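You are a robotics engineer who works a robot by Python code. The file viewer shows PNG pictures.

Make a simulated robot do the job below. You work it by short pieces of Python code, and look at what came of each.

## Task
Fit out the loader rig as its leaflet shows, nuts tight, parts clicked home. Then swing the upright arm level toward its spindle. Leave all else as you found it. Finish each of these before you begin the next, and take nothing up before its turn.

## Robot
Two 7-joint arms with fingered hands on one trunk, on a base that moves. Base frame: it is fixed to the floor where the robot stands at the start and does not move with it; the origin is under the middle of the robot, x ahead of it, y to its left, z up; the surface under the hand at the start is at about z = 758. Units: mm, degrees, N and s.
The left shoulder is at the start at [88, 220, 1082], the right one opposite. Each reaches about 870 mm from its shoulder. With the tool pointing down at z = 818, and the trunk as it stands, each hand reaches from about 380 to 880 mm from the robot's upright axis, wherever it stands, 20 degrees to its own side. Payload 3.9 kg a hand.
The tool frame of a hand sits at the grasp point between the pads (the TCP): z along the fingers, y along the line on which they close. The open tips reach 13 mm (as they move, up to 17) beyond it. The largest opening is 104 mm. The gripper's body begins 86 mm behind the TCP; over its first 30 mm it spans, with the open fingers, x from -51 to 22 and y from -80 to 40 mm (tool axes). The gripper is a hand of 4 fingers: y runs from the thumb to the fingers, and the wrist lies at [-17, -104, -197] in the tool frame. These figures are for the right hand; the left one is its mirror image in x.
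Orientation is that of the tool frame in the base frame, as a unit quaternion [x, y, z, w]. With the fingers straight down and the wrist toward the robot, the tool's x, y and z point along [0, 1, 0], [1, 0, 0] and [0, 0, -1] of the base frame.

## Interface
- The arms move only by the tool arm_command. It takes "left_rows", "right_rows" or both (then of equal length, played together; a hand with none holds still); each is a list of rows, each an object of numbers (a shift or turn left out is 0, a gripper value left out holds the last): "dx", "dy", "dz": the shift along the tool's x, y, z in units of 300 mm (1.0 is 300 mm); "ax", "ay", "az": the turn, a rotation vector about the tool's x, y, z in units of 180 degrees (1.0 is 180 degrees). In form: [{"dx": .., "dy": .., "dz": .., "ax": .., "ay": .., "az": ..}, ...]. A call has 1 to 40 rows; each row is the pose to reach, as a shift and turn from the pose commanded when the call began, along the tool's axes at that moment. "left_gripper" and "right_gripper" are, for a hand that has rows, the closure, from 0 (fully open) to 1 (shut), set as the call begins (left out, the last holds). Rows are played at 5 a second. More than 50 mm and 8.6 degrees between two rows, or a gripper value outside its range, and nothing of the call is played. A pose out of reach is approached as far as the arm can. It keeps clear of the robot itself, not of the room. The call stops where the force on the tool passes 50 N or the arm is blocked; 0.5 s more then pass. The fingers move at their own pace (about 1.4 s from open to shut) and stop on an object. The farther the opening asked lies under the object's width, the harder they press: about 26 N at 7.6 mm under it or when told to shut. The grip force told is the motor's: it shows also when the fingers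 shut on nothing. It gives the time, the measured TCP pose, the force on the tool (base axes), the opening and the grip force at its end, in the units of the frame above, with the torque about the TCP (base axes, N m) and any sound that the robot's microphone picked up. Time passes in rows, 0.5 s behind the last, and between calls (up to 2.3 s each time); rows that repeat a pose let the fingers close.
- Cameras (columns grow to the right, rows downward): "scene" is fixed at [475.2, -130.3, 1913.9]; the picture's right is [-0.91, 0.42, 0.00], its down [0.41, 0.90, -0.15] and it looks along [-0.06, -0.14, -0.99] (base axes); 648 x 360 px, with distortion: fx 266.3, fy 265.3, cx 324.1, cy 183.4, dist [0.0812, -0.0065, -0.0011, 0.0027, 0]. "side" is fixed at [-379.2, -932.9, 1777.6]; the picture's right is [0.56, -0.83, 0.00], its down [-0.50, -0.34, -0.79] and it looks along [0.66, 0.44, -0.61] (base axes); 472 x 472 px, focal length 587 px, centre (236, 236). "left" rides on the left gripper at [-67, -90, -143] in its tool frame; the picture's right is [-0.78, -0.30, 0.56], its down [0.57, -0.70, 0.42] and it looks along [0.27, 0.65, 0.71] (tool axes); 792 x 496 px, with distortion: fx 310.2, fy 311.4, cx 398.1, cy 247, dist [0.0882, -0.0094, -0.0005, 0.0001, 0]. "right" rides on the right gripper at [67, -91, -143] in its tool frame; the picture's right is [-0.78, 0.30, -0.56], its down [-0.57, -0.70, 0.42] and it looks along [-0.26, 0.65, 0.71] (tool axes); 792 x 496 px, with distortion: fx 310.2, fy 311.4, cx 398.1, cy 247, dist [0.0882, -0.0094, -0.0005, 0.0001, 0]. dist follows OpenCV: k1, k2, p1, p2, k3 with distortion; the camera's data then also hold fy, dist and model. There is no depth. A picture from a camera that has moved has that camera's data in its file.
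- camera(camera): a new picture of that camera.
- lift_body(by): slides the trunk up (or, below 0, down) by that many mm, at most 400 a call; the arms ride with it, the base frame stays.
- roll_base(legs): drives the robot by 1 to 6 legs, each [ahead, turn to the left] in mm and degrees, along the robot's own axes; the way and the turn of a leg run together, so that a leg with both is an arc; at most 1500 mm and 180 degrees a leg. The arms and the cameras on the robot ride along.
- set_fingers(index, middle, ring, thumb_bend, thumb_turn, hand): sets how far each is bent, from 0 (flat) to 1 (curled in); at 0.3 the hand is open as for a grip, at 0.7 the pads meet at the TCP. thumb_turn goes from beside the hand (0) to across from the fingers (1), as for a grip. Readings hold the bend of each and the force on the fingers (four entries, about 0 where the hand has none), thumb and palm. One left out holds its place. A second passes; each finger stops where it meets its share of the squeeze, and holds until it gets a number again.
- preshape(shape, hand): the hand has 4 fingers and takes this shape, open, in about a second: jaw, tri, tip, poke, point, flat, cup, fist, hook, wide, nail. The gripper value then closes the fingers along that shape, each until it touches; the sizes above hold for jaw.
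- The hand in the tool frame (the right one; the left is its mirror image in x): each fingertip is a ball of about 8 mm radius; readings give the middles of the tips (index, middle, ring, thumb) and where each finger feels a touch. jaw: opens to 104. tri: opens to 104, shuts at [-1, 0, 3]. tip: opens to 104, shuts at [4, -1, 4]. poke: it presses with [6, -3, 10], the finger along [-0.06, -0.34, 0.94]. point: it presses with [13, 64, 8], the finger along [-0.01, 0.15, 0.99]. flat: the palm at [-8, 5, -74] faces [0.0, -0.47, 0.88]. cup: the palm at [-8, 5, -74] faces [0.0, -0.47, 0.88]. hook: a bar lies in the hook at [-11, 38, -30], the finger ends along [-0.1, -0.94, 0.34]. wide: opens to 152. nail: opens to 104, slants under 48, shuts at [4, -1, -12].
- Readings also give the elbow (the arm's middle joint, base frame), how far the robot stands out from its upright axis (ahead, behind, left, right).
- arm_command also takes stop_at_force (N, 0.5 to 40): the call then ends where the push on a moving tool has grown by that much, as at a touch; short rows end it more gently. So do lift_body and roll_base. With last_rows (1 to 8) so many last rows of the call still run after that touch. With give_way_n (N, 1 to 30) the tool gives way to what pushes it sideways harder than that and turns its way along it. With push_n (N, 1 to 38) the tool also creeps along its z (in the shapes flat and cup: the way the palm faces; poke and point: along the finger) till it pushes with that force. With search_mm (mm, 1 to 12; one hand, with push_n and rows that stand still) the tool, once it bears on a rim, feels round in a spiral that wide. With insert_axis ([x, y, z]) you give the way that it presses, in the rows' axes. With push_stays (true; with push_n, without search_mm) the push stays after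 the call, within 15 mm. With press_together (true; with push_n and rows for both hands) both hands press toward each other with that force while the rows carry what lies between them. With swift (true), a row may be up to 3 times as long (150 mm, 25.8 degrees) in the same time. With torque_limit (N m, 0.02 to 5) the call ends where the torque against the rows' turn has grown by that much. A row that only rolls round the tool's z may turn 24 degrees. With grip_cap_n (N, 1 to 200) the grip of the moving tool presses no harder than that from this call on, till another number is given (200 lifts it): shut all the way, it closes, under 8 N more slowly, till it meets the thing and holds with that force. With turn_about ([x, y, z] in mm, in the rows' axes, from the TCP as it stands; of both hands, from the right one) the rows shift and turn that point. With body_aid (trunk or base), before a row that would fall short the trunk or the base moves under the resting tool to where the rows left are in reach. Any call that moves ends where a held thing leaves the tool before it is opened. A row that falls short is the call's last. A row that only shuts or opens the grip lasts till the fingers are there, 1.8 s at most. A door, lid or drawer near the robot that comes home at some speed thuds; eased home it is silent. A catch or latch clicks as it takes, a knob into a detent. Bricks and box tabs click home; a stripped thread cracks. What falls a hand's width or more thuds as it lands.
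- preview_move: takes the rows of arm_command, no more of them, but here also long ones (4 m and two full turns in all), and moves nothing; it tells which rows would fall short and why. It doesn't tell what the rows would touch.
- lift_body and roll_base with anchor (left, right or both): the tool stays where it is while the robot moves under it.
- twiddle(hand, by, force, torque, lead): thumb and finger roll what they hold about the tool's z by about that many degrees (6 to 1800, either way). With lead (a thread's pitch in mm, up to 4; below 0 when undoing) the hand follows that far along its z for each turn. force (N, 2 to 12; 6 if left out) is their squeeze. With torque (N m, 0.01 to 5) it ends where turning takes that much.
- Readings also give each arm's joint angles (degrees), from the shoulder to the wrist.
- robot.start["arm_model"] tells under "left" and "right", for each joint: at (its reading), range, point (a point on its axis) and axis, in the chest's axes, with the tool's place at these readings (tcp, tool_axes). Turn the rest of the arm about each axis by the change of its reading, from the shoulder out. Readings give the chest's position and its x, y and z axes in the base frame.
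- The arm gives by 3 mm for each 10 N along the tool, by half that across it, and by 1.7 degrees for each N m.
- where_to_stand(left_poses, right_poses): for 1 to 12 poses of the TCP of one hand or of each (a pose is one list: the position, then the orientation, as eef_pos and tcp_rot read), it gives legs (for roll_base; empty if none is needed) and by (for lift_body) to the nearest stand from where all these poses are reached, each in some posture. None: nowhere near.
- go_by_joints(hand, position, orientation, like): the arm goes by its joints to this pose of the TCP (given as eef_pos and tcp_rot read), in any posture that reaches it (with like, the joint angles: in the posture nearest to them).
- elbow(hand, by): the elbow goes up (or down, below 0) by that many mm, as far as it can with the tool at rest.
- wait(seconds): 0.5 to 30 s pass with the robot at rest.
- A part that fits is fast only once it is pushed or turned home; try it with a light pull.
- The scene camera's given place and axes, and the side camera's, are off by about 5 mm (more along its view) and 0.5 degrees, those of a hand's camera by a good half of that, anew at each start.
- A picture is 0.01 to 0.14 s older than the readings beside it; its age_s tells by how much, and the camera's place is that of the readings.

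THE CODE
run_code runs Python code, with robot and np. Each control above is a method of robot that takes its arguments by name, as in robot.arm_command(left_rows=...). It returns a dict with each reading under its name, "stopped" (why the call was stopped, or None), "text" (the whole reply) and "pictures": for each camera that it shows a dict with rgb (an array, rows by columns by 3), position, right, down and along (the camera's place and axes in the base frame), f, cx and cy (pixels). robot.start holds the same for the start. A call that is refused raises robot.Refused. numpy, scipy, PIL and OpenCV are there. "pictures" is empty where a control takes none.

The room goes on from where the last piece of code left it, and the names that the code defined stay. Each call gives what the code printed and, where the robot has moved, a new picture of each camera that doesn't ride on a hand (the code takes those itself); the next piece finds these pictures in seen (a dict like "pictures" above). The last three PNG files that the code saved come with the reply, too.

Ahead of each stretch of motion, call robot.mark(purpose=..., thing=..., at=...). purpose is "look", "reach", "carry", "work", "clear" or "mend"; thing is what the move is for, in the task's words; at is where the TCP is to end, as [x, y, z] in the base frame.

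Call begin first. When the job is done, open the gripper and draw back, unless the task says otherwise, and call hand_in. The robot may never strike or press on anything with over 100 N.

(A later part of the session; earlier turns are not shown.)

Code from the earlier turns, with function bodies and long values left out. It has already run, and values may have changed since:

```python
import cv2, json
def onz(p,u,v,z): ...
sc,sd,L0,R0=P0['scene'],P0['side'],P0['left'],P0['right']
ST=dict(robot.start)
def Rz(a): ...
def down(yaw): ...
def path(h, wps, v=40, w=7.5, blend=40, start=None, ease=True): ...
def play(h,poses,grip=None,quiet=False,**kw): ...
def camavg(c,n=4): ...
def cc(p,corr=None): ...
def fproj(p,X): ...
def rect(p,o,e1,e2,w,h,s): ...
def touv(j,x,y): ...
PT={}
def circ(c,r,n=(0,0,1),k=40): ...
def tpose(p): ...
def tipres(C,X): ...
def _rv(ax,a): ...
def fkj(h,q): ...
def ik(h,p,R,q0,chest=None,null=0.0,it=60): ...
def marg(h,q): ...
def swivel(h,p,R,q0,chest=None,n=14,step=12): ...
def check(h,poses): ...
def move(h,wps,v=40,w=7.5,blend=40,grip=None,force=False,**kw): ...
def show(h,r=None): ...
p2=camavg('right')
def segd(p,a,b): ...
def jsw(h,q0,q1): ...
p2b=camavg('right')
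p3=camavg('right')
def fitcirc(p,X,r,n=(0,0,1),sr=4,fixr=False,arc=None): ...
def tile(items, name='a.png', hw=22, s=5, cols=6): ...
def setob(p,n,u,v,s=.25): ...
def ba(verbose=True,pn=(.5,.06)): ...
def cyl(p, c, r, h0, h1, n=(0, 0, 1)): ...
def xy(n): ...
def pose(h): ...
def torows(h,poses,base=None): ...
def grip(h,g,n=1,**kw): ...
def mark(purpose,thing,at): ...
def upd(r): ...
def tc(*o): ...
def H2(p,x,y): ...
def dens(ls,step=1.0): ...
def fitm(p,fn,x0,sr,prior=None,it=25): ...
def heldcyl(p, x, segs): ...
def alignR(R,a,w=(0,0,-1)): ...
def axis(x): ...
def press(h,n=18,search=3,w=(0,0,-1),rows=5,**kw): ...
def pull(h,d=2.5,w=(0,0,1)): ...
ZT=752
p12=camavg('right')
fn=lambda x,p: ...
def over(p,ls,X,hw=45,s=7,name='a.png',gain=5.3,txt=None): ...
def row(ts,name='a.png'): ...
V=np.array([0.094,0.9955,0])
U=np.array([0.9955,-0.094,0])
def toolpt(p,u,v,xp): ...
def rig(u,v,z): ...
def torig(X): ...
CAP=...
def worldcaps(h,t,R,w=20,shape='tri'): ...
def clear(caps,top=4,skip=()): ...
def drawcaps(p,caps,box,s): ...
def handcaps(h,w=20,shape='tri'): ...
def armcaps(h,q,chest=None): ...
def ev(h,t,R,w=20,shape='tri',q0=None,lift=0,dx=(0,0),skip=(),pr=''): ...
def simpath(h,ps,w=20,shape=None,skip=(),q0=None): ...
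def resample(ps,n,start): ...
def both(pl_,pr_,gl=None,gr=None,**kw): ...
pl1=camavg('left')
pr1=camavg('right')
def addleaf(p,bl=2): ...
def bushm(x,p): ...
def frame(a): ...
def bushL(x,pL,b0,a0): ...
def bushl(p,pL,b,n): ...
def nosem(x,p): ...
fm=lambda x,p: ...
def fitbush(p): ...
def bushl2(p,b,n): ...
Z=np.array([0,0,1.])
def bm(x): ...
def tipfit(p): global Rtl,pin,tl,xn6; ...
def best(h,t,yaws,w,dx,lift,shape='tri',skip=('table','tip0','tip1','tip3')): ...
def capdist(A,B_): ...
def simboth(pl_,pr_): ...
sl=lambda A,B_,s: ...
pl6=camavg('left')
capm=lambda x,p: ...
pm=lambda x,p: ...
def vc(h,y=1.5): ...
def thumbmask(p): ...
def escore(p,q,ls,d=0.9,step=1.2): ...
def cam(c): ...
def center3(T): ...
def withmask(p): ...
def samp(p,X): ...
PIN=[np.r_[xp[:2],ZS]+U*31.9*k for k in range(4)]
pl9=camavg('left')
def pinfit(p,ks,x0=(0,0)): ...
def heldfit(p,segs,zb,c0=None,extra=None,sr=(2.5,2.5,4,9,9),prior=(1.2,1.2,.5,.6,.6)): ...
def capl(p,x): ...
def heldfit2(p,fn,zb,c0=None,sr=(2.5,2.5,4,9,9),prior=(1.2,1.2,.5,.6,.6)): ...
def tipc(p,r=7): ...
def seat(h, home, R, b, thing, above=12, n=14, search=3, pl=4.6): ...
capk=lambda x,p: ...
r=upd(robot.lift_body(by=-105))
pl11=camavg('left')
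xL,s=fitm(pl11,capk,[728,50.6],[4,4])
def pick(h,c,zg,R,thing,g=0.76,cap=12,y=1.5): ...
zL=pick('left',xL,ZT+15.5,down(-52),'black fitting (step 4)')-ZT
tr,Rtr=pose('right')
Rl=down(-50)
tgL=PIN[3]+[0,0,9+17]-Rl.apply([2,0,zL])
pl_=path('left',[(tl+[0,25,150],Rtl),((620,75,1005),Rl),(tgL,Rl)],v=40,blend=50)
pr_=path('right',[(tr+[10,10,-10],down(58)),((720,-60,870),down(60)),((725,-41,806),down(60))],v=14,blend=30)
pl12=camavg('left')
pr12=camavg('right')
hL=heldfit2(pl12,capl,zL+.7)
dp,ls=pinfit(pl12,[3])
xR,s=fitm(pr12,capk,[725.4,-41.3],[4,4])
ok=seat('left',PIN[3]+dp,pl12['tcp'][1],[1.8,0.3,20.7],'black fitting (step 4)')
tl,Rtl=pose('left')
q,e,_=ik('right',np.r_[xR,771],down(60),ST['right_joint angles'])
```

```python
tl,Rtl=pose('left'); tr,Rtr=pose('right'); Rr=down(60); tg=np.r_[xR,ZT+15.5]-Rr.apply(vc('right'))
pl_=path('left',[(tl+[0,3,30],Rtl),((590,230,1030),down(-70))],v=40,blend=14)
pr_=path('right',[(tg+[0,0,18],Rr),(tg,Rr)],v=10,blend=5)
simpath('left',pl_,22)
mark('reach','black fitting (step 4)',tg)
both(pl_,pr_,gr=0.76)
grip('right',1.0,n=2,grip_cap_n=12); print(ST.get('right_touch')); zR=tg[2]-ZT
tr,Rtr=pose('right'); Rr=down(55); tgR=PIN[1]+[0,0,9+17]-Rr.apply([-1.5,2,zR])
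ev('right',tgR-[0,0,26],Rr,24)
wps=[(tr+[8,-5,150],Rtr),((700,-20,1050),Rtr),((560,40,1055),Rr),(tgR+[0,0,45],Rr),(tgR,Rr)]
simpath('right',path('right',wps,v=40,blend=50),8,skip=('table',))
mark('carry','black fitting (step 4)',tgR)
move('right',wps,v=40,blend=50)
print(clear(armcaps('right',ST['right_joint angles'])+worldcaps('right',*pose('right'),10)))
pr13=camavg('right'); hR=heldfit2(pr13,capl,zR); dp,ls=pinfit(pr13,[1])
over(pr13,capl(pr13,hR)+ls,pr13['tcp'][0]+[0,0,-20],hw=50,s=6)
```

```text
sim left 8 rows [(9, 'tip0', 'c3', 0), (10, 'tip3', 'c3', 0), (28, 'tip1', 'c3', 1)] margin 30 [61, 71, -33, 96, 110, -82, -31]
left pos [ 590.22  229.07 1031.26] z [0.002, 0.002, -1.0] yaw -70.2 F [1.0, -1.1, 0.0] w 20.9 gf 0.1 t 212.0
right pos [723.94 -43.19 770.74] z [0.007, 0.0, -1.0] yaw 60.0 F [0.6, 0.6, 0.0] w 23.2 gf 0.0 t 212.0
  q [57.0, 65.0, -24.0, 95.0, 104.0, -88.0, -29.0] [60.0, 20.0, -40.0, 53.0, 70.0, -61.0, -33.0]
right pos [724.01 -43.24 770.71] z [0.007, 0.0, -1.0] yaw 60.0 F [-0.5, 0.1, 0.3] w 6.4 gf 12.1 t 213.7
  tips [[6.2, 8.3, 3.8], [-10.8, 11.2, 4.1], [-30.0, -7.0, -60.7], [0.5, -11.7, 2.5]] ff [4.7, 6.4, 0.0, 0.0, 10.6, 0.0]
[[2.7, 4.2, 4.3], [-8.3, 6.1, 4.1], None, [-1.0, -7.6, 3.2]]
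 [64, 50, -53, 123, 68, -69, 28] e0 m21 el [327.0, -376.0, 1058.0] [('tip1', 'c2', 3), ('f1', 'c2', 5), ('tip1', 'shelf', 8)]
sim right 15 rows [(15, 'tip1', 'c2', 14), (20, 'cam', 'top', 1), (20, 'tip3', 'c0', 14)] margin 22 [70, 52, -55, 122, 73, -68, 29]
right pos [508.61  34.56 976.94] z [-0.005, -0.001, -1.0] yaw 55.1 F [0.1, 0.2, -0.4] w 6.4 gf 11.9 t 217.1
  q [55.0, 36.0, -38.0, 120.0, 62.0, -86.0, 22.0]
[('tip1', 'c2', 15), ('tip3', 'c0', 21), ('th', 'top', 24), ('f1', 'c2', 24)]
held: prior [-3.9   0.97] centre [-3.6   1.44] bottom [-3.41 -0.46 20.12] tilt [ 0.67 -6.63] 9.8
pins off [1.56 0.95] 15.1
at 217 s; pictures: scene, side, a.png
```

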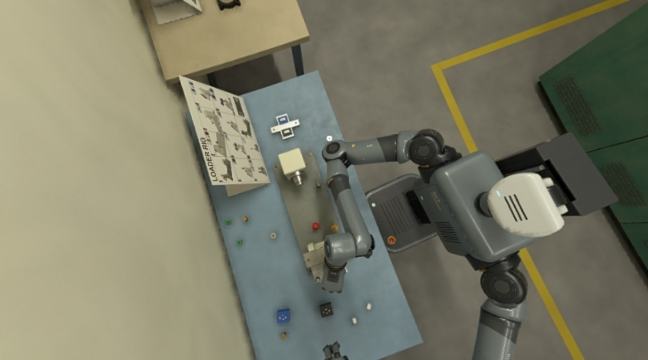

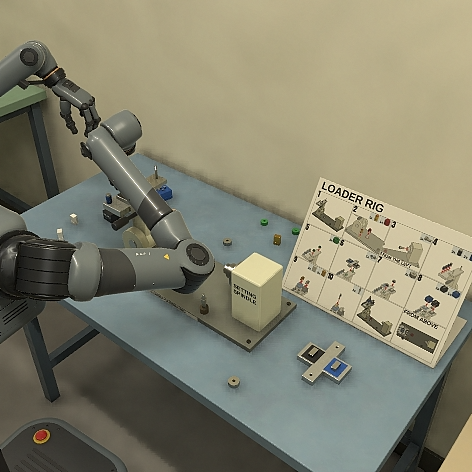

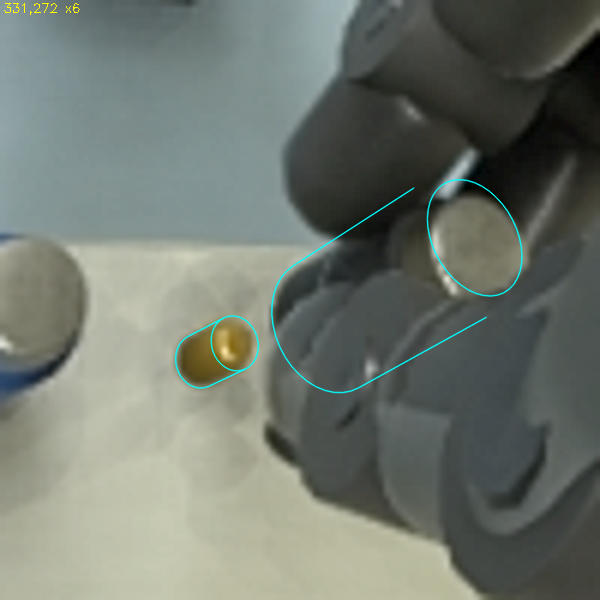

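```python
ok=seat('right',PIN[1]+dp,Rz(5)*pr13['tcp'][1],[-3.4,-.1,20],'black fitting (step 4)'); assert ok
CAP['c1']=(PIN[1]+[0,0,5],PIN[1]+[0,0,19],7)
tr,Rtr=pose('right'); mark('clear','black fitting (step 4)',tr+[0,0,25]); grip('right',0.8)
pl14=camavg('left')
STUD=[rig(-51,0,985),rig(51,0,985)]
sm=lambda x,p: sum([cyl(p,np.array([x[0],x[1],0])+(U+V*x[3])*k*x[2],3,x[4],x[5]) for k in(-1,1)],[])
ss=[p for p in(L0,R0,pl1,pr1,pl14,pl9,pl12,pl6)]
row([over(p,sm([519,-46,51,0,985,1021],p),[519,-46,1000],hw=(110,90),s=2,name=None,gain=4.3) for p in(L0,R0,pl14)])
```

```text
right pos [508.44  36.64 949.43] z [0.007, 0.004, -1.0] yaw 59.9 F [-2.7, -0.8, 3.6] w 6.8 gf 11.8 t 220.7
  > the right tool went since the first touch: [-0.4, 0.7, -1.4]
  > heard: snap
  > stopped in row 5 (right hand): it sank and bears again, or is held from two sides; the commanded pose is now the measured one
  moved [  0.73   1.28 -12.7 ] ff [4.9, 7.6, 0.1, 0.0, 12.1, 0.0] meanF [0.05, -0.03, 4.84]
  seat rel home [ 0.67  0.17 -0.76]
right pos [506.59  36.68 949.91] z [0.0, 0.001, -1.0] yaw 60.0 F [-3.2, 0.3, -4.5] w 6.7 gf 12.0 t 221.5
  pull: moved 0.5 of 4.6, force 4.4 [-2.88  0.88 -4.38]
right pos [506.78  36.54 949.79] z [0.0, 0.001, -1.0] yaw 60.0 F [-0.1, 0.3, -0.2] w 21.0 gf 0.1 t 223.3
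  tips [[8.0, 18.4, 4.5], [-11.5, 18.1, 4.0], [-30.3, -7.7, -54.5], [-0.2, -19.1, 2.8]] ff [0.1, 0.0, 0.0, 0.0, 0.0, 0.1]
at 223 s; pictures: scene, side, a.png
```

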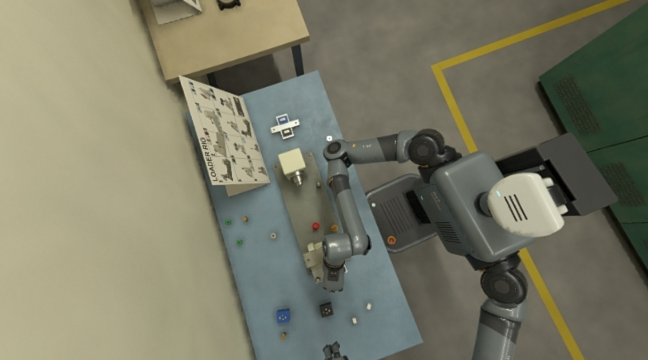

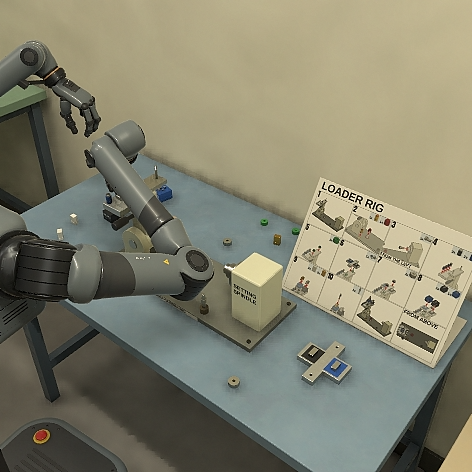

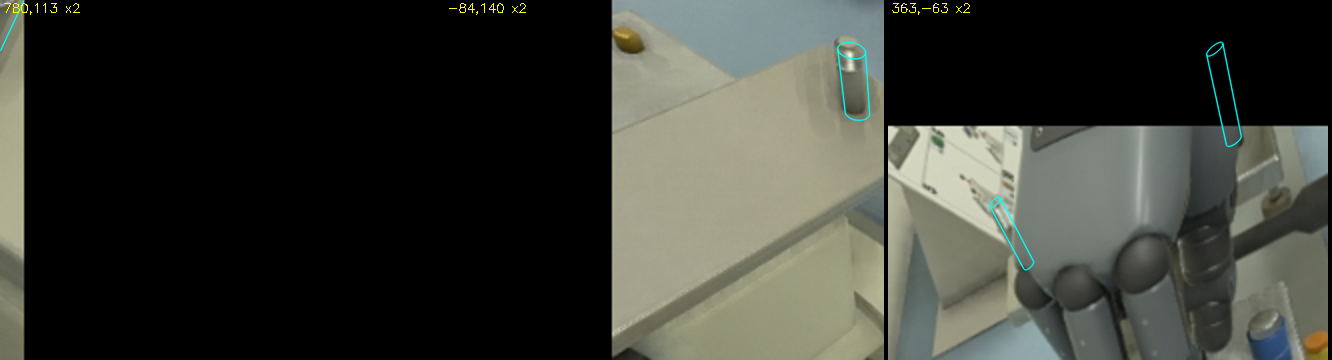

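```python
print(ST['chest position'])
for dx,lift in[(35,0),(35,-40),(50,0)]:
    print(dx,lift)
    print('  g2',best('right',(842,-318,764),(-10,5),25,dx,lift)); print('  g1',best('right',(832,-219,764),(0,15),25,dx,lift))
    print('  s1',best('right',(468,-41,1045),(45,60,75),22,dx,lift)); print('  s1',best('right',(468,-41,1000),(45,60,75),22,dx,lift)); print('  s2',best('right',(570,-51,1000),(0,30,60),22,dx,lift))
```

```text
[-0.1, 0.8, 1096.6]
35 0
  g2 -10:q2 32 q4 33 q6 -43 m31 fore/spindle 55 | 5:--
  g1 0:q2 33 q4 47 q6 -45 m45 fore/spindle 64 | 15:q2 32 q4 42 q6 -42 m40 fore/spindle 69
  s1 45:q2 73 q4 141 q6 -72 m2 f0/stud1 31 | 60:q2 73 q4 137 q6 -68 m6 f0/stud1 31 | 75:q2 71 q4 131 q6 -69 m12 f0/stud1 31
  s1 45:q2 72 q4 143 q6 -70 m0 f0/stud1 12 | 60:q2 73 q4 140 q6 -64 m3 f0/stud1 12 | 75:q2 72 q4 135 q6 -64 m8 f0/stud1 12
  s2 0:q2 63 q4 128 q6 -83 m15 f0/stud2 12 | 30:q2 66 q4 127 q6 -70 m16 f0/stud2 12 | 60:q2 66 q4 119 q6 -64 m24 f0/stud2 11
35 -40
  g2 -10:q2 37 q4 42 q6 -48 m40 fore/spindle 30 | 5:q2 36 q4 35 q6 -45 m33 fore/spindle 38
  g1 0:q2 36 q4 53 q6 -50 m51 fore/spindle 43 | 15:q2 36 q4 49 q6 -46 m47 fore/spindle 48
  s1 45:q2 74 q4 137 q6 -74 m6 f0/stud1 31 | 60:q2 73 q4 133 q6 -72 m10 f0/stud1 31 | 75:q2 70 q4 128 q6 -73 m15 f0/stud1 31
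  s1 45:q2 73 q4 141 q6 -71 m2 f0/stud1 12 | 60:q2 73 q4 137 q6 -68 m6 f0/stud1 12 | 75:q2 71 q4 132 q6 -68 m11 f0/stud1 12
  s2 0:q2 65 q4 126 q6 -83 m17 f0/stud2 12 | 30:q2 67 q4 125 q6 -72 m18 f0/stud2 12 | 60:q2 65 q4 117 q6 -68 m26 f0/stud2 11
50 0
  g2 -10:q2 39 q4 46 q6 -45 m44 fore/spindle 38 | 5:q2 39 q4 42 q6 -42 m40 fore/spindle 45
  g1 0:q2 37 q4 56 q6 -47 m54 fore/spindle 51 | 15:q2 37 q4 53 q6 -42 m51 fore/spindle 54
  s1 45:q2 74 q4 143 q6 -72 m0 f0/stud1 31 | 60:q2 74 q4 140 q6 -68 m3 f0/stud1 31 | 75:q2 72 q4 134 q6 -69 m9 f0/stud1 31
  s1 45:-- | 60:q2 74 q4 143 q6 -65 m0 f0/stud1 12 | 75:q2 73 q4 137 q6 -64 m6 f0/stud1 12
  s2 0:q2 64 q4 131 q6 -84 m12 f0/stud2 12 | 30:q2 67 q4 130 q6 -71 m13 f0/stud2 12 | 60:q2 67 q4 122 q6 -64 m21 f0/stud2 11
at 223 s; pictures: none, as the robot has not moved
```

```python
tr,Rtr=pose('right')
wps=[(tr+[0,0,115],Rtr),((640,-130,1070),down(25)),((770,-215,880),down(0))]
simpath('right',path('right',wps,v=42,blend=30),22)
mark('reach','green spacer (step 5)',[831,-219,800])
move('right',wps,v=42,blend=30,grip=0.6)
pl15=camavg('left'); pr15=camavg('right')
r=upd(robot.roll_base(legs=[[35,0]])); show('right',r); print(ST['robot x, y, heading'],ST['chest position'])
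move('right',[((831,-219,798),down(0))],v=30)
pr16=camavg('right')
grm=lambda x,p: cyl(p,[x[0],x[1],x[2]],x[3],-x[4],0)+[circ(x[:3],3.2)]
xg,s=fitm(pr16,lambda x,p:grm([x[0],x[1],762,x[2],x[3]],p),[831.6,-218.8,10.5,10],[4,4,1,2]); print(xg,s)
row([over(pr16,grm([xg[0],xg[1],762,*xg[2:]],pr16),[*xg[:2],758],hw=40,s=5,name=None),over(pl15,sm([519,-46,51,0,985,1021],pl15),[519,-10,970],hw=(150,100),s=3,name=None,gain=4.3)])
```

```text
sim right 15 rows [(10, 'tip3', 'c1', 0), (12, 'tip1', 'c1', 0), (37, 'tip3', 'stud2', 5)] margin 24 [70, 48, -65, 72, 59, -58, 43]
right pos [ 771.3  -215.65  883.37] z [0.003, -0.003, -1.0] yaw 0.0 F [0.3, -0.1, 0.0] w 40.4 gf 0.0 t 226.9
  q [58.0, 37.0, -39.0, 69.0, 41.0, -69.0, 33.0]
right pos [ 806.56 -215.82  883.14] z [0.003, -0.0, -1.0] yaw -0.0 F [0.6, -0.1, -0.7] w 40.4 gf 0.1 t 228.3
[36.2, 0.1, 0.4] [35.2, 0.8, 1096.8]
right pos [ 830.78 -218.7   797.67] z [0.001, 0.0, -1.0] yaw 0.0 F [0.0, 0.0, 0.8] w 40.4 gf 0.1 t 229.7
  q [59.0, 29.0, -43.0, 51.0, 40.0, -56.0, 29.0]
[ 830.61 -218.22   10.62   11.63] 15.106676322955535
at 230 s; pictures: scene, side, a.png
```

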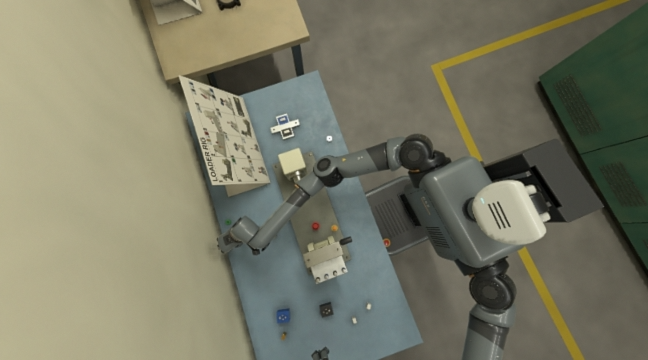

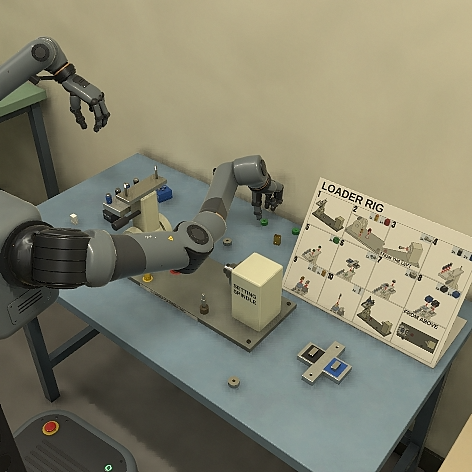

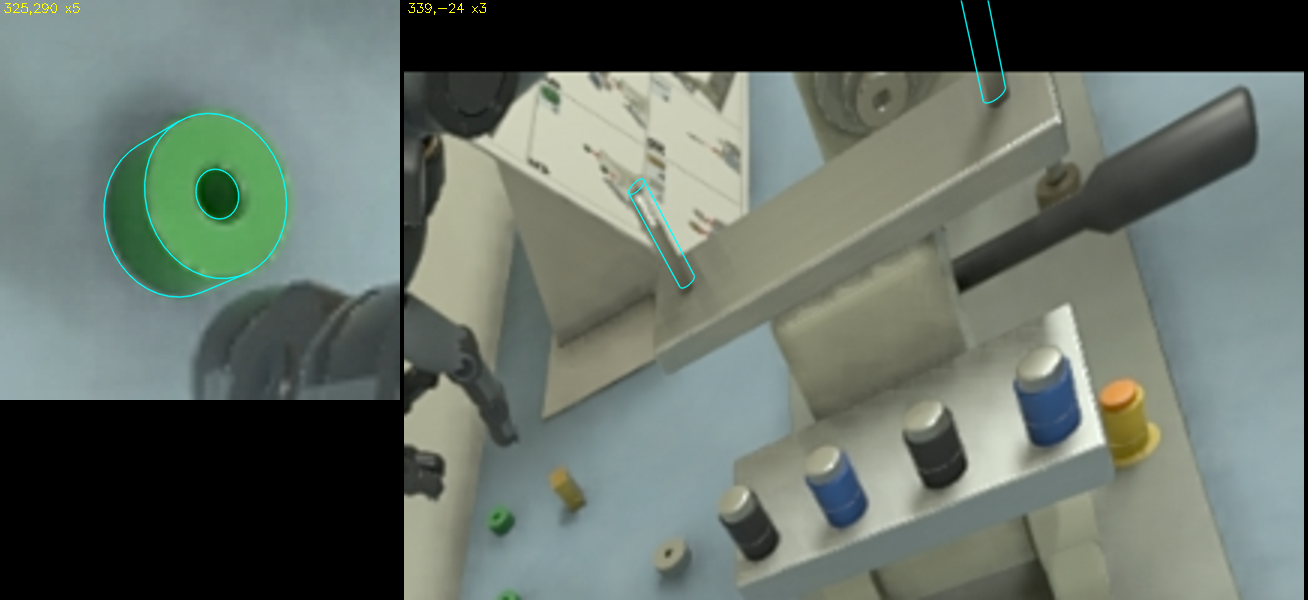

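```python
def picklow(h,c,R,thing,g,cap=10,y=0.3,zt=ZT):
    tg=np.r_[c[:2],zt+12]; tg[:2]-=R.apply(vc(h,y))[:2]; t,_=pose(h)
    mark('reach',thing,tg)
    move(h,[(tg+[0,0,18],R),(tg+[0,0,5],R)],v=16,blend=5,grip=g,quiet=True)
    t,R1=pose(h)
    r=play(h,[(t-[0,0,d],R1) for d in(2,4,5.5,7,8.5)],stop_at_force=2.2)
    grip(h,1.0,n=2,grip_cap_n=cap); print('  touch',ST.get(h+'_touch'))
xg,s=fitm(pr16,lambda x,p:grm([x[0],x[1],762.7,10.6,11],p),xg[:2],[2,2]); print(xg)
picklow('right',xg,down(0),'green spacer (step 5)',0.68)
pr17=camavg('right')
def ringl(p,x,r=10.6,h=11,rh=3.4):
    ls=heldcyl(p,x,[(r,0,h)]); return ls+[heldcyl(p,x,[(rh,0,h)])[0]]
hG=heldfit2(pr17,ringl,12,sr=(2.5,2.5,2,7,7),prior=(1,1,.8,.6,.6))
over(pr17,ringl(pr17,hG)+tipc(pr17),pr17['tcp'][0]+[0,0,-6],hw=36,s=7,gain=6)
```

```text
[ 830.33 -217.97]
right pos [ 829.85 -215.14  763.21] z [0.003, 0.001, -1.0] yaw 0.0 F [-0.7, 0.4, 0.1] w 33.5 gf 0.1 t 232.6
  > stopped in row 5 (right hand): the force on the tool changed by as much as was asked; the commanded pose now lies on the row's line, as far along as the tool got
right pos [ 829.78 -217.    764.32] z [0.002, -0.0, -1.0] yaw -0.1 F [-0.4, -1.0, 0.1] w 17.3 gf 6.1 t 234.3
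  tips [[7.3, 15.5, 3.2], [-11.2, 13.3, 3.1], [-29.8, -6.8, -55.4], [-0.6, -17.1, 3.2]] ff [1.3, 2.1, 0.0, 0.0, 4.0, 0.1]
  touch [[5.9, 9.4, 3.2], [-7.8, 8.7, 3.5], None, [0.9, -10.9, 3.3]]
held: prior [-0.25  0.67] centre [-0.85  0.21] bottom [-0.72  0.54 12.05] tilt [0.93 2.31] 12.4
at 234 s; pictures: scene, side, a.png
```

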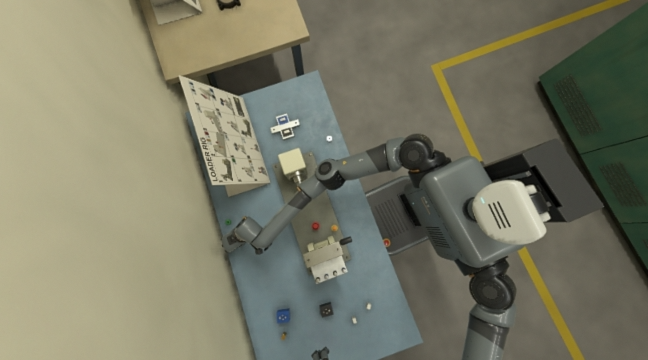

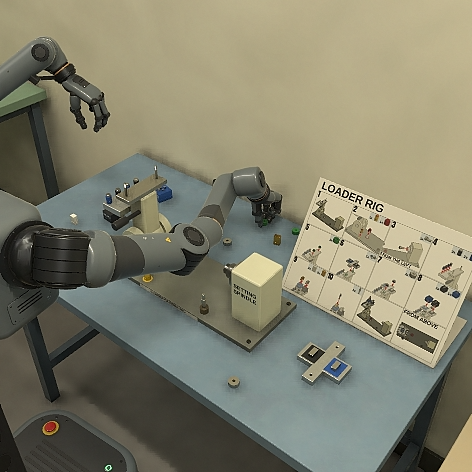

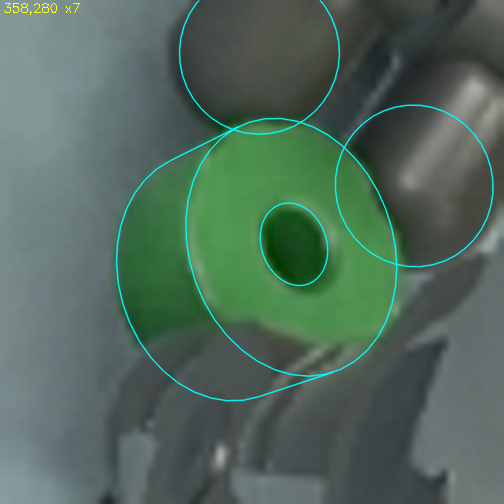

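```python
tr,Rtr=pose('right'); Rr=down(72); ZSt=1020.5
tg=np.r_[STUD[0][:2],ZSt+22]-Rr.apply(hG[:3])
wps=[(tr+[-3,0,40],Rtr),((640,-190,1040),down(35)),(tg+[15,-25,10],Rr),(tg,Rr)]
simpath('right',path('right',wps,v=42,blend=30),18,skip=('table',))
mark('carry','green spacer (step 5)',tg)
move('right',wps,v=42,blend=30)
pr18=camavg('right'); print(pr18['tips'],ST['right_finger forces'])
hG=heldfit2(pr18,ringl,12,sr=(2.5,2.5,2,7,7),prior=(1,1,.8,.6,.6))
stm=lambda x,p: cyl(p,[x[0],x[1],0],3,985,x[2])
xs,s=fitm(pr18,stm,[*STUD[0][:2],1020],[4,4,4]); print(xs,s)
over(pr18,ringl(pr18,hG)+stm(xs,pr18),pr18['tcp'][0]+[0,0,-30],hw=(60,50),s=8,gain=5)
```

```text
sim right 16 rows [(25, 'tip3', 'stud1', 15), (26, 'tip0', 'stud1', 14), (31, 'tip1', 'stud1', 14)] margin 12 [65, 67, -32, 132, 102, -75, 8]
right pos [ 470.04  -41.05 1055.89] z [0.001, -0.002, -1.0] yaw 71.7 F [-0.5, 0.4, 0.4] w 14.3 gf 9.9 t 238.0
  q [53.0, 47.0, -18.0, 132.0, 90.0, -94.0, 10.0]
[[  8.2  14.4   3.9]
 [-11.2  12.6   3.8]
 [-30.   -4.6 -64.2]
 [ -0.1 -16.5   2.2]] [4.1, 4.6, 0.0, 0.0, 8.1, 0.0]
held: prior [-0.26  0.71] centre [-0.55  0.22] bottom [-0.35  0.55 12.35] tilt [1.31 2.21] 12.3
[ 467.23  -41.43 1022.  ] 12.473389486888797
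at 238 s; pictures: scene, side, a.png
```

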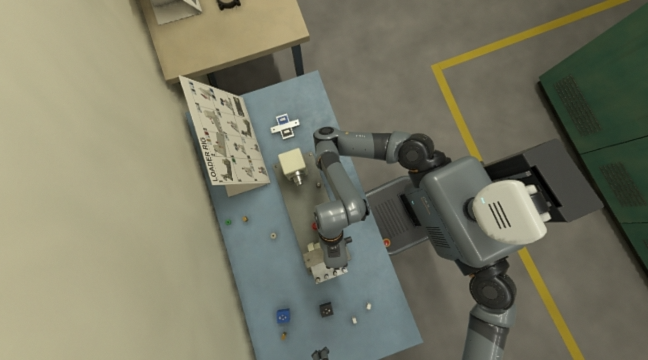

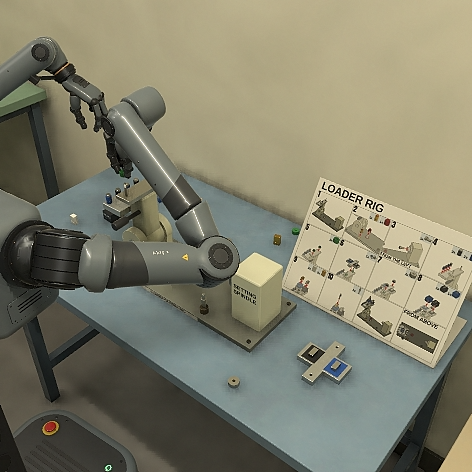

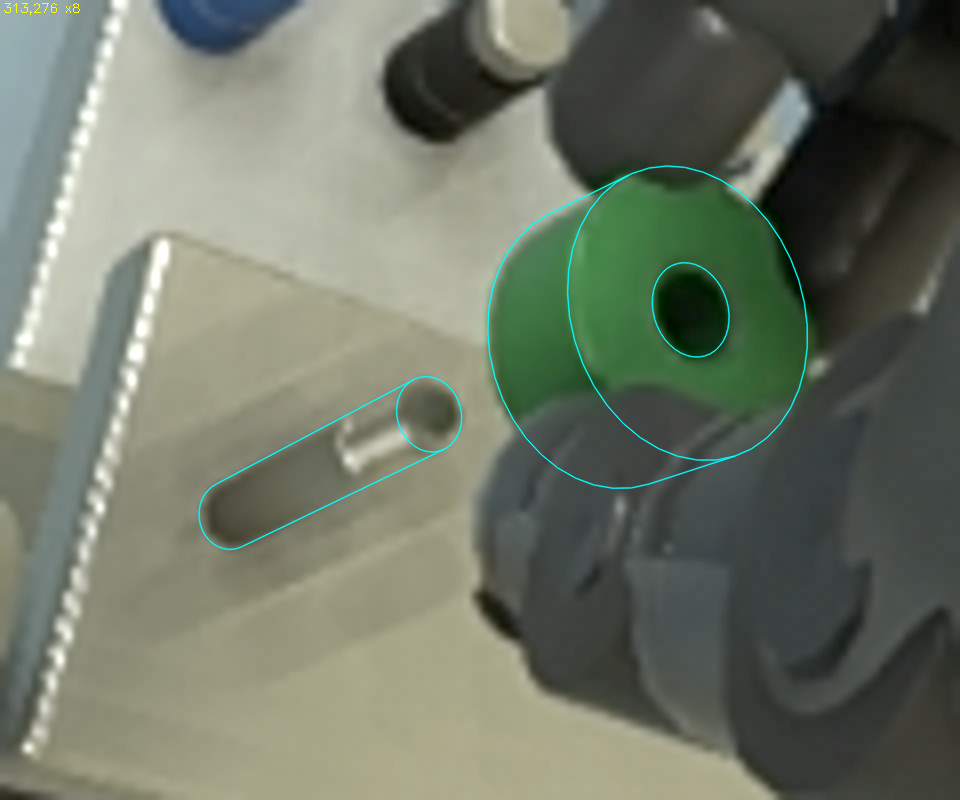

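```python
def slide(h,c,R,b,ztop,zend,thing,f=2.5):
    g=lambda z:(np.r_[c[:2],z]-R.apply(b),R); t,_=pose(h); z0=t[2]+R.apply(b)[2]
    mark('carry',thing,g(zend)[0])
    zs=[ztop+(z0-ztop)*.55,ztop+5,ztop+2.5,ztop,ztop-2.5,ztop-5.5]+list(np.arange(ztop-10,zend+2,-5))+[zend+1,zend-1,zend-2.5]
    r=play(h,[g(z) for z in zs],stop_at_force=f); t,Rt=pose(h); z=t[2]+Rt.apply(b)[2]; print('  bottom z %.1f'%z,(t+Rt.apply(b))[:2]-c[:2]); return z
R=pr18['tcp'][1]; b=np.array([-.6,.2,12.3])
z=slide('right',xs,R,b,1022,985,'green spacer (step 5)')
p=camavg('right'); over(p,[],p['tcp'][0]+[0,0,-10],hw=45,s=5)
```

```text
right pos [ 466.42  -41.4  1023.23] z [0.0, -0.002, -1.0] yaw 71.8 F [-0.1, 0.1, 0.3] w 14.2 gf 9.7 t 240.6
  > stopped in row 9 (right hand): the force on the tool changed by as much as was asked; the commanded pose now lies on the row's line, as far along as the tool got
  bottom z 1010.9 [-0.17  0.01]
at 241 s; pictures: scene, side, a.png
```

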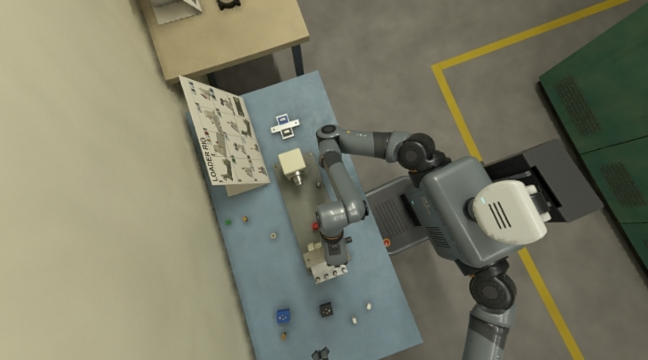

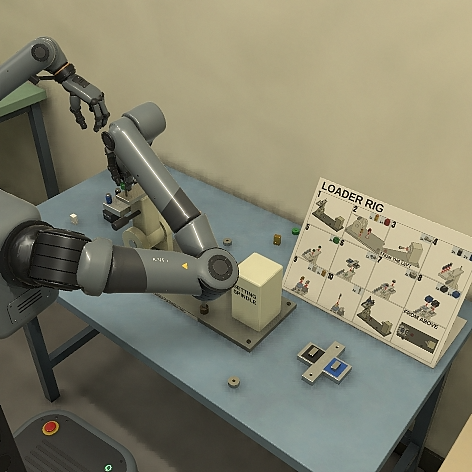

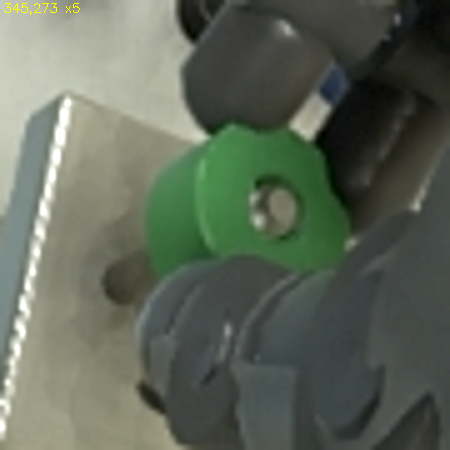

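```python
r=press('right',4,1.5)
t,Rt=pose('right'); print(t+Rt.apply(b))
p=camavg('right'); over(p,[],p['tcp'][0]+[0,0,-10],hw=45,s=5)
```

```text
right pos [466.61 -40.76 999.41] z [0.001, -0.002, -1.0] yaw 71.8 F [0.2, 2.4, 1.2] w 12.8 gf 9.4 t 261.0
  > the right tool went since the first touch: [0.5, -0.3, 0.4]
  moved [  0.19   0.64 -23.82] ff [6.0, 5.7, 0.1, 0.0, 7.6, 0.0] meanF [0.6, 1.02, 2.14]
[467.26 -40.77 987.11]
at 261 s; pictures: scene, side, a.png
```

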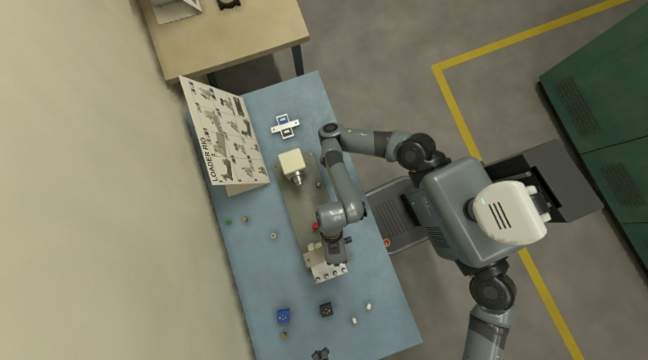

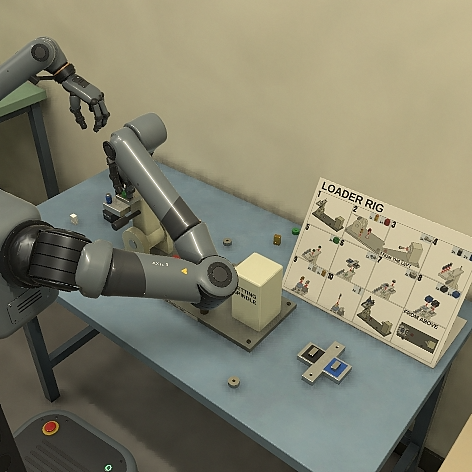

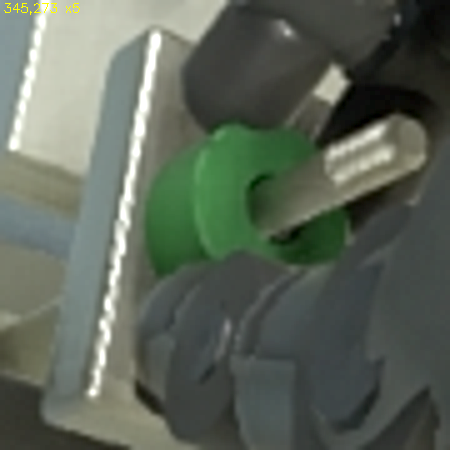

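```python
ZP=986.7
e1=onz(cc(p3),165/2,0,ZT); e2=onz(cc(p3),800/2,487/2,ZT); print('table far edge',torig(e1),torig(e2),'green2',torig(PT['green2']))
def wallncc(pa,pb,u):
    o=rig(u,-380,1000); A,_=rect(cc(pa),o,V,-Z,330,215,1); B_,_=rect(cc(pb),o,V,-Z,330,215,1)
    def prep(a):
        g=a.astype(np.float32).mean(2); m=((a[...,0].astype(int)-a[...,2])>12)&(g>90); m=cv2.erode(m.astype(np.uint8),np.ones((25,25)))>0
        return cv2.GaussianBlur(g,(0,0),2)-cv2.GaussianBlur(g,(0,0),7),m
    a,ma=prep(A);b_,mb=prep(B_); m=ma&mb
    return round(float((a[m]*b_[m]).sum()/np.sqrt((a[m]**2).sum()*(b_[m]**2).sum()+1e-9)),2) if m.sum()>2000 else None
us=list(range(370,440,5)); print(us)
for pa_,pb_ in[(p2b,p3),(p2,p3),(pr15,pr16),(p12,pr16)]: print([wallncc(pa_,pb_,u) for u in us])
```

```text
table far edge [386.7  107.96 752.  ] [ 386.06 -174.31  752.  ] green2 [ 346.72 -240.    762.29]
[370, 375, 380, 385, 390, 395, 400, 405, 410, 415, 420, 425, 430, 435]
[0.43, 0.79, 0.74, 0.73, 0.75, 0.79, 0.66, 0.29, 0.2, 0.22, 0.21, 0.19, 0.18, 0.18]
[0.47, 0.8, 0.71, 0.62, 0.63, 0.69, 0.6, 0.29, 0.21, 0.19, 0.15, 0.1, 0.06, 0.04]
[0.47, 0.46, 0.49, 0.51, 0.52, 0.58, 0.48, 0.25, 0.07, 0.06, 0.05, 0.03, -0.01, -0.03]
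[None, None, None, None, None, None, None, None, None, None, None, None, None, None]
at 261 s; pictures: none, as the robot has not moved
```

```python
def wallncc(pa,pb,u):
    o=rig(u,-250,980); A,_=rect(cc(pa),o,V,-Z,260,170,1); B_,_=rect(cc(pb),o,V,-Z,260,170,1)
    def prep(a):
        g=a.astype(np.float32).mean(2); m=((a[...,0].astype(int)-a[...,2])>10)&(g>85); m=cv2.erode(m.astype(np.uint8),np.ones((31,31)),borderValue=0)>0
        return cv2.GaussianBlur(g,(0,0),1.5)-cv2.GaussianBlur(g,(0,0),5),m
    a,ma=prep(A);b_,mb=prep(B_); m=ma&mb
    return round(float((a[m]*b_[m]).sum()/np.sqrt((a[m]**2).sum()*(b_[m]**2).sum()+1e-9)),2) if m.sum()>1500 else None
us=list(range(378,430,4)); print(us)
for pa_,pb_ in[(p2b,p3),(p2,p12),(p2b,p12),(p3,p12),(pr15,p3)]: print([wallncc(pa_,pb_,u) for u in us])
```

```text
[378, 382, 386, 390, 394, 398, 402, 406, 410, 414, 418, 422, 426]
[0.14, 0.12, 0.13, 0.14, 0.12, 0.13, 0.1, 0.12, 0.1, 0.07, 0.09, 0.08, 0.07]
[0.13, 0.18, 0.15, 0.1, 0.03, 0.1, 0.13, 0.15, 0.04, 0.02, 0.09, 0.09, 0.06]
[0.06, 0.1, 0.14, 0.17, 0.19, 0.2, 0.2, 0.16, 0.11, 0.08, 0.03, 0.03, 0.02]
[None, None, None, None, None, None, None, None, None, None, None, None, None]
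[0.11, 0.1, 0.06, 0.09, 0.1, 0.09, 0.1, 0.09, 0.08, 0.07, 0.06, 0.06, 0.07]
at 261 s; pictures: none, as the robot has not moved
```

```python
tr,Rtr=pose('right'); mark('clear','green spacer (step 5)',tr+[0,0,48]); grip('right',0.68)
Rg=down(-6)
wps=[(tr+[0,0,62],Rtr),((640,-190,1040),down(30)),((815,-305,850),Rg)]
simpath('right',path('right',wps,v=42,blend=12),30)
mark('reach','green spacer (step 5)',[840,-318,800])
move('right',wps,v=42,blend=12,grip=0.72)
r=move('right',[((835,-318,803),Rg)],v=20,stop_at_force=3)
pr19=camavg('right'); print(clear(armcaps('right',ST['right_joint angles'])))
xg,s=fitm(pr19,lambda x,p:grm([x[0],x[1],762.7,10.6,11],p),[842,-318],[4,4]); print(xg,s)
over(pr19,grm([*xg,762.7,10.6,11],pr19),[*xg,790],hw=(130,110),s=3)
```

```text
right pos [467.65 -43.61 997.89] z [-0.001, -0.002, -1.0] yaw 71.6 F [-0.5, 0.3, 0.3] w 32.3 gf 0.1 t 262.6
  tips [[9.2, 25.1, 4.0], [-11.2, 25.1, 3.6], [-29.9, -6.9, -53.5], [-0.3, -26.2, 3.0]] ff [0.1, 0.0, 0.0, 0.0, 0.1, 0.0]
sim right 16 rows [(10, 'tip0', 'stud1', 0), (11, 'tip1', 'stud1', 0), (30, 'tip3', 'stud1', 1)] margin 9 [64, 49, -59, 63, 57, -56, 38]
right pos [ 815.21 -301.24  849.64] z [-0.006, 0.003, -1.0] yaw -5.6 F [-0.3, -0.5, 0.0] w 29.1 gf 0.1 t 266.3
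  q [56.0, 39.0, -37.0, 60.0, 42.0, -64.0, 29.0]
right pos [ 835.44 -317.5   801.32] z [0.002, -0.001, -1.0] yaw -6.0 F [-0.5, 1.0, 0.5] w 29.1 gf 0.1 t 268.8
  q [59.0, 34.0, -39.0, 44.0, 44.0, -54.0, 24.0]
[('fore', 'spindle', 42), ('fore', 'nose', 61), ('elbow', 'spindle', 65), ('upper', 'spindle', 73)]
[ 842.6  -316.58] 15.085976895091296
at 269 s; pictures: scene, side, a.png
```

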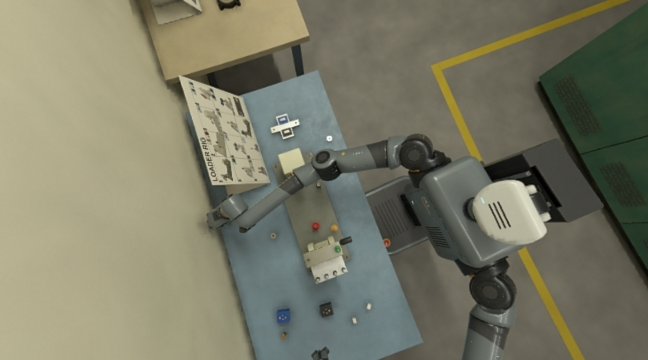

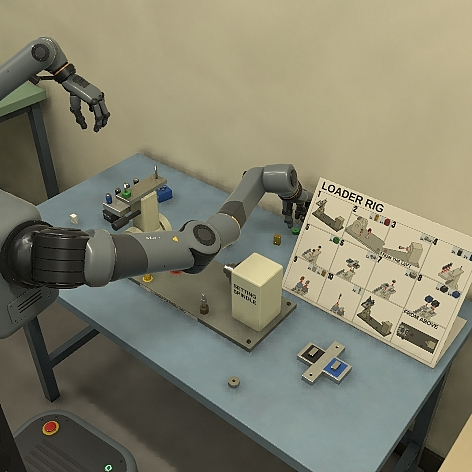

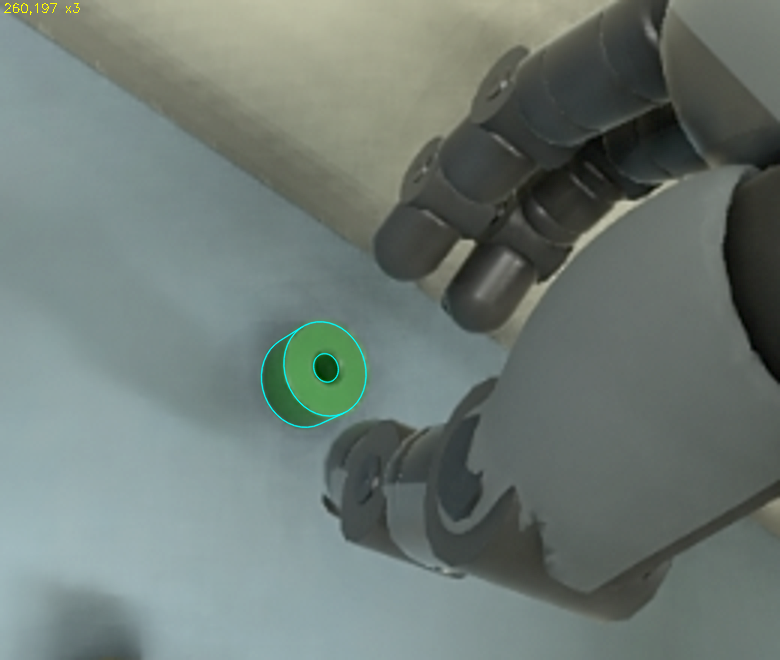

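```python
def picklow(h,c,R,thing,g,cap=10,y=0.3,zt=ZT):
    tg=np.r_[c[:2],zt+12]; tg[:2]-=R.apply(vc(h,y))[:2]; t,_=pose(h); H=t[2]-tg[2]
    mark('reach',thing,tg)
    zs=[z for z in(30,24,19,14,9,5,2.5,.5,-1,-2.5,-4) if z<H-4]
    ps=[((t+(tg+[0,0,z]-t)*np.r_[[min(1,(i+1)/3)]*2,1]),R) for i,z in enumerate(zs)]
    assert check(h,ps)
    r=play(h,ps,grip=g,stop_at_force=2.2)
    assert pose(h)[0][2]<tg[2]+2.5,'stopped high'
    grip(h,1.0,n=2,grip_cap_n=cap); print('  touch',ST.get(h+'_touch'))
picklow('right',xg,down(-6),'green spacer (step 5)',0.72)
tr,Rtr=pose('right'); Rr=down(30)
tg=np.r_[STUD[1][:2],1023.5+22]-Rr.apply([-.6,.2,12.2])
wps=[(tr+[-8,3,40],Rtr),((700,-190,1030),down(15)),(tg+[20,-20,10],Rr),(tg,Rr)]
simpath('right',path('right',wps,v=42,blend=30),18,skip=('table',))
mark('carry','green spacer (step 5)',tg)
move('right',wps,v=42,blend=30)
pr18=camavg('right'); print(pr18['tips'],ST['right_finger forces'])
hG=heldfit2(pr18,ringl,12,sr=(2.5,2.5,2,7,7),prior=(1,1,.8,.6,.6))
stm=lambda x,p: cyl(p,[x[0],x[1],0],2.9,ZP,x[2])
xs,s=fitm(pr18,stm,[*STUD[1][:2],1023],[4,4,3]); print(xs,s)
over(pr18,ringl(pr18,hG)+stm(xs,pr18),pr18['tcp'][0]+[0,0,-30],hw=(60,50),s=6,gain=5)
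```

```text
right pos [ 841.75 -315.77  763.74] z [0.003, -0.003, -1.0] yaw -6.0 F [0.1, -0.1, 0.2] w 29.1 gf 0.0 t 272.0
  > stopped in row 11 (right hand): the force on the tool changed by as much as was asked; the commanded pose now lies on the row's line, as far along as the tool got
right pos [ 842.01 -315.53  764.21] z [0.004, -0.003, -1.0] yaw -6.0 F [-0.2, 0.4, 0.4] w 12.1 gf 8.6 t 272.9
  tips [[8.4, 12.1, 5.6], [-11.0, 13.0, 3.4], [-29.9, -6.9, -53.5], [0.7, -18.9, 3.5]] ff [1.2, 1.2, 0.0, 0.0, 1.8, 0.0]
  touch [[6.4, 7.7, 5.8], [-8.1, 8.4, 4.9], None, [0.0, -12.4, 3.8]]
sim right 14 rows [(28, 'tip0', 'stud2', 13), (28, 'tip3', 'stud2', 13), (40, 'fore', 'spindle', 1)] margin 20 [75, 63, -47, 124, 76, -80, 47]
right pos [ 571.14  -51.2  1059.4 ] z [0.0, 0.001, -1.0] yaw 29.9 F [0.8, 0.6, -0.3] w 12.0 gf 10.6 t 276.2
  q [58.0, 41.0, -27.0, 122.0, 60.0, -101.0, 39.0]
[[  8.1  12.9   3.9]
 [-10.9  13.8   3.9]
 [-30.1  -4.4 -65.1]
 [ -0.5 -16.3   3. ]] [5.1, 4.9, 0.0, 0.0, 9.3, 0.0]
held: prior [-2.03  0.62] centre [-2.17 -0.23] bottom [-2.27  0.31 12.51] tilt [-0.64  3.55] 11.9
[ 569.78  -49.72 1024.12] 14.32430048302225
at 276 s; pictures: scene, side, a.png
```

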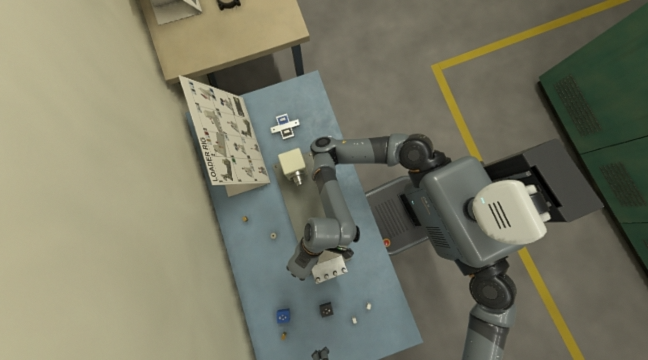

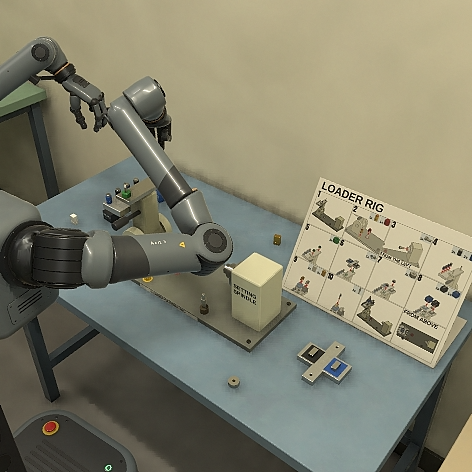

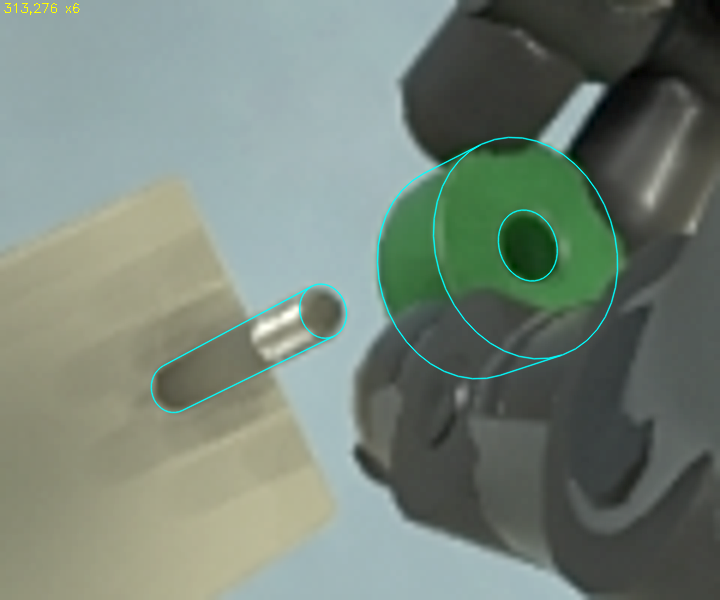

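```python
R=pr18['tcp'][1]; b=np.array([-2.3,-.1,12.4]); STUD[1][:2]=xs[:2]
z=slide('right',xs,R,b,1024,ZP,'green spacer (step 5)',f=4)
p=camavg('right'); over(p,[],p['tcp'][0]+[0,0,-10],hw=45,s=4)
```

```text
right pos [ 568.35  -48.36 1032.1 ] z [0.0, 0.002, -1.0] yaw 29.9 F [0.2, 0.9, -1.4] w 12.1 gf 9.8 t 278.4
  > stopped in row 7 (right hand): the force on the tool changed by as much as was asked; the commanded pose now lies on the row's line, as far along as the tool got
  bottom z 1019.7 [-0.37 -0.65]
at 278 s; pictures: scene, side, a.png
```

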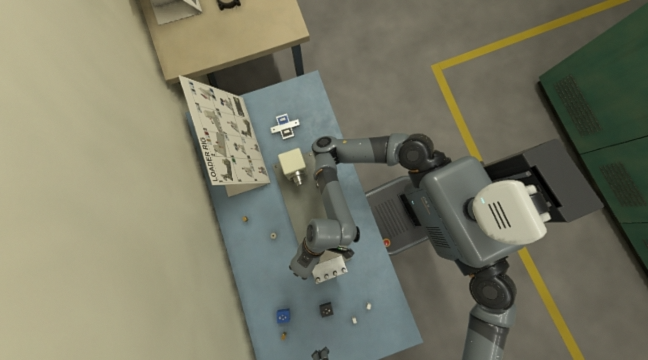

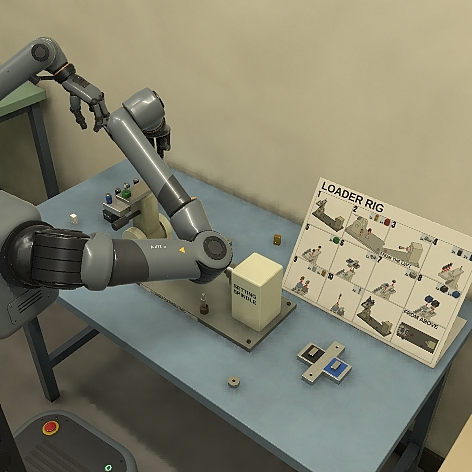

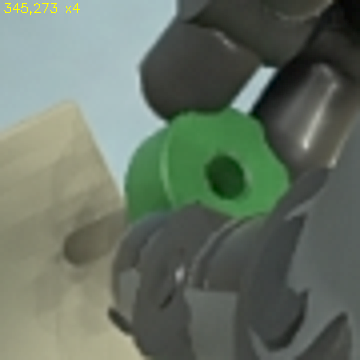

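```python
x=heldfit2(p,ringl,11.5,sr=(2.5,2.5,3,15,15),prior=(1,1,.3,.2,.2))
t,Rt=p['tcp']; xs2,s=fitm(p,lambda x,p:cyl(p,[x[0],x[1],0],2.9,ZP,1000)[1:],xs[:2],[2.5,2.5]); print(xs2,t+Rt.apply(x[:3]),p['tips'])
over(p,ringl(p,x)+cyl(p,[*xs2,0],2.9,ZP,1024),p['tcp'][0]+[0,0,-16],hw=42,s=8)
```

```text
held: prior [-2.63  0.79] centre [-2.83  0.48] bottom [-3.15  1.37 13.65] tilt [-1.86  5.14] 12.1
[568.55 -50.71] [ 571.12  -50.37 1018.45] [[  8.1  12.9   3.9]
 [-11.6  14.2   3. ]
 [-30.1  -4.4 -65.1]
 [ -0.5 -16.3   3. ]]
at 278 s; pictures: a.png
```

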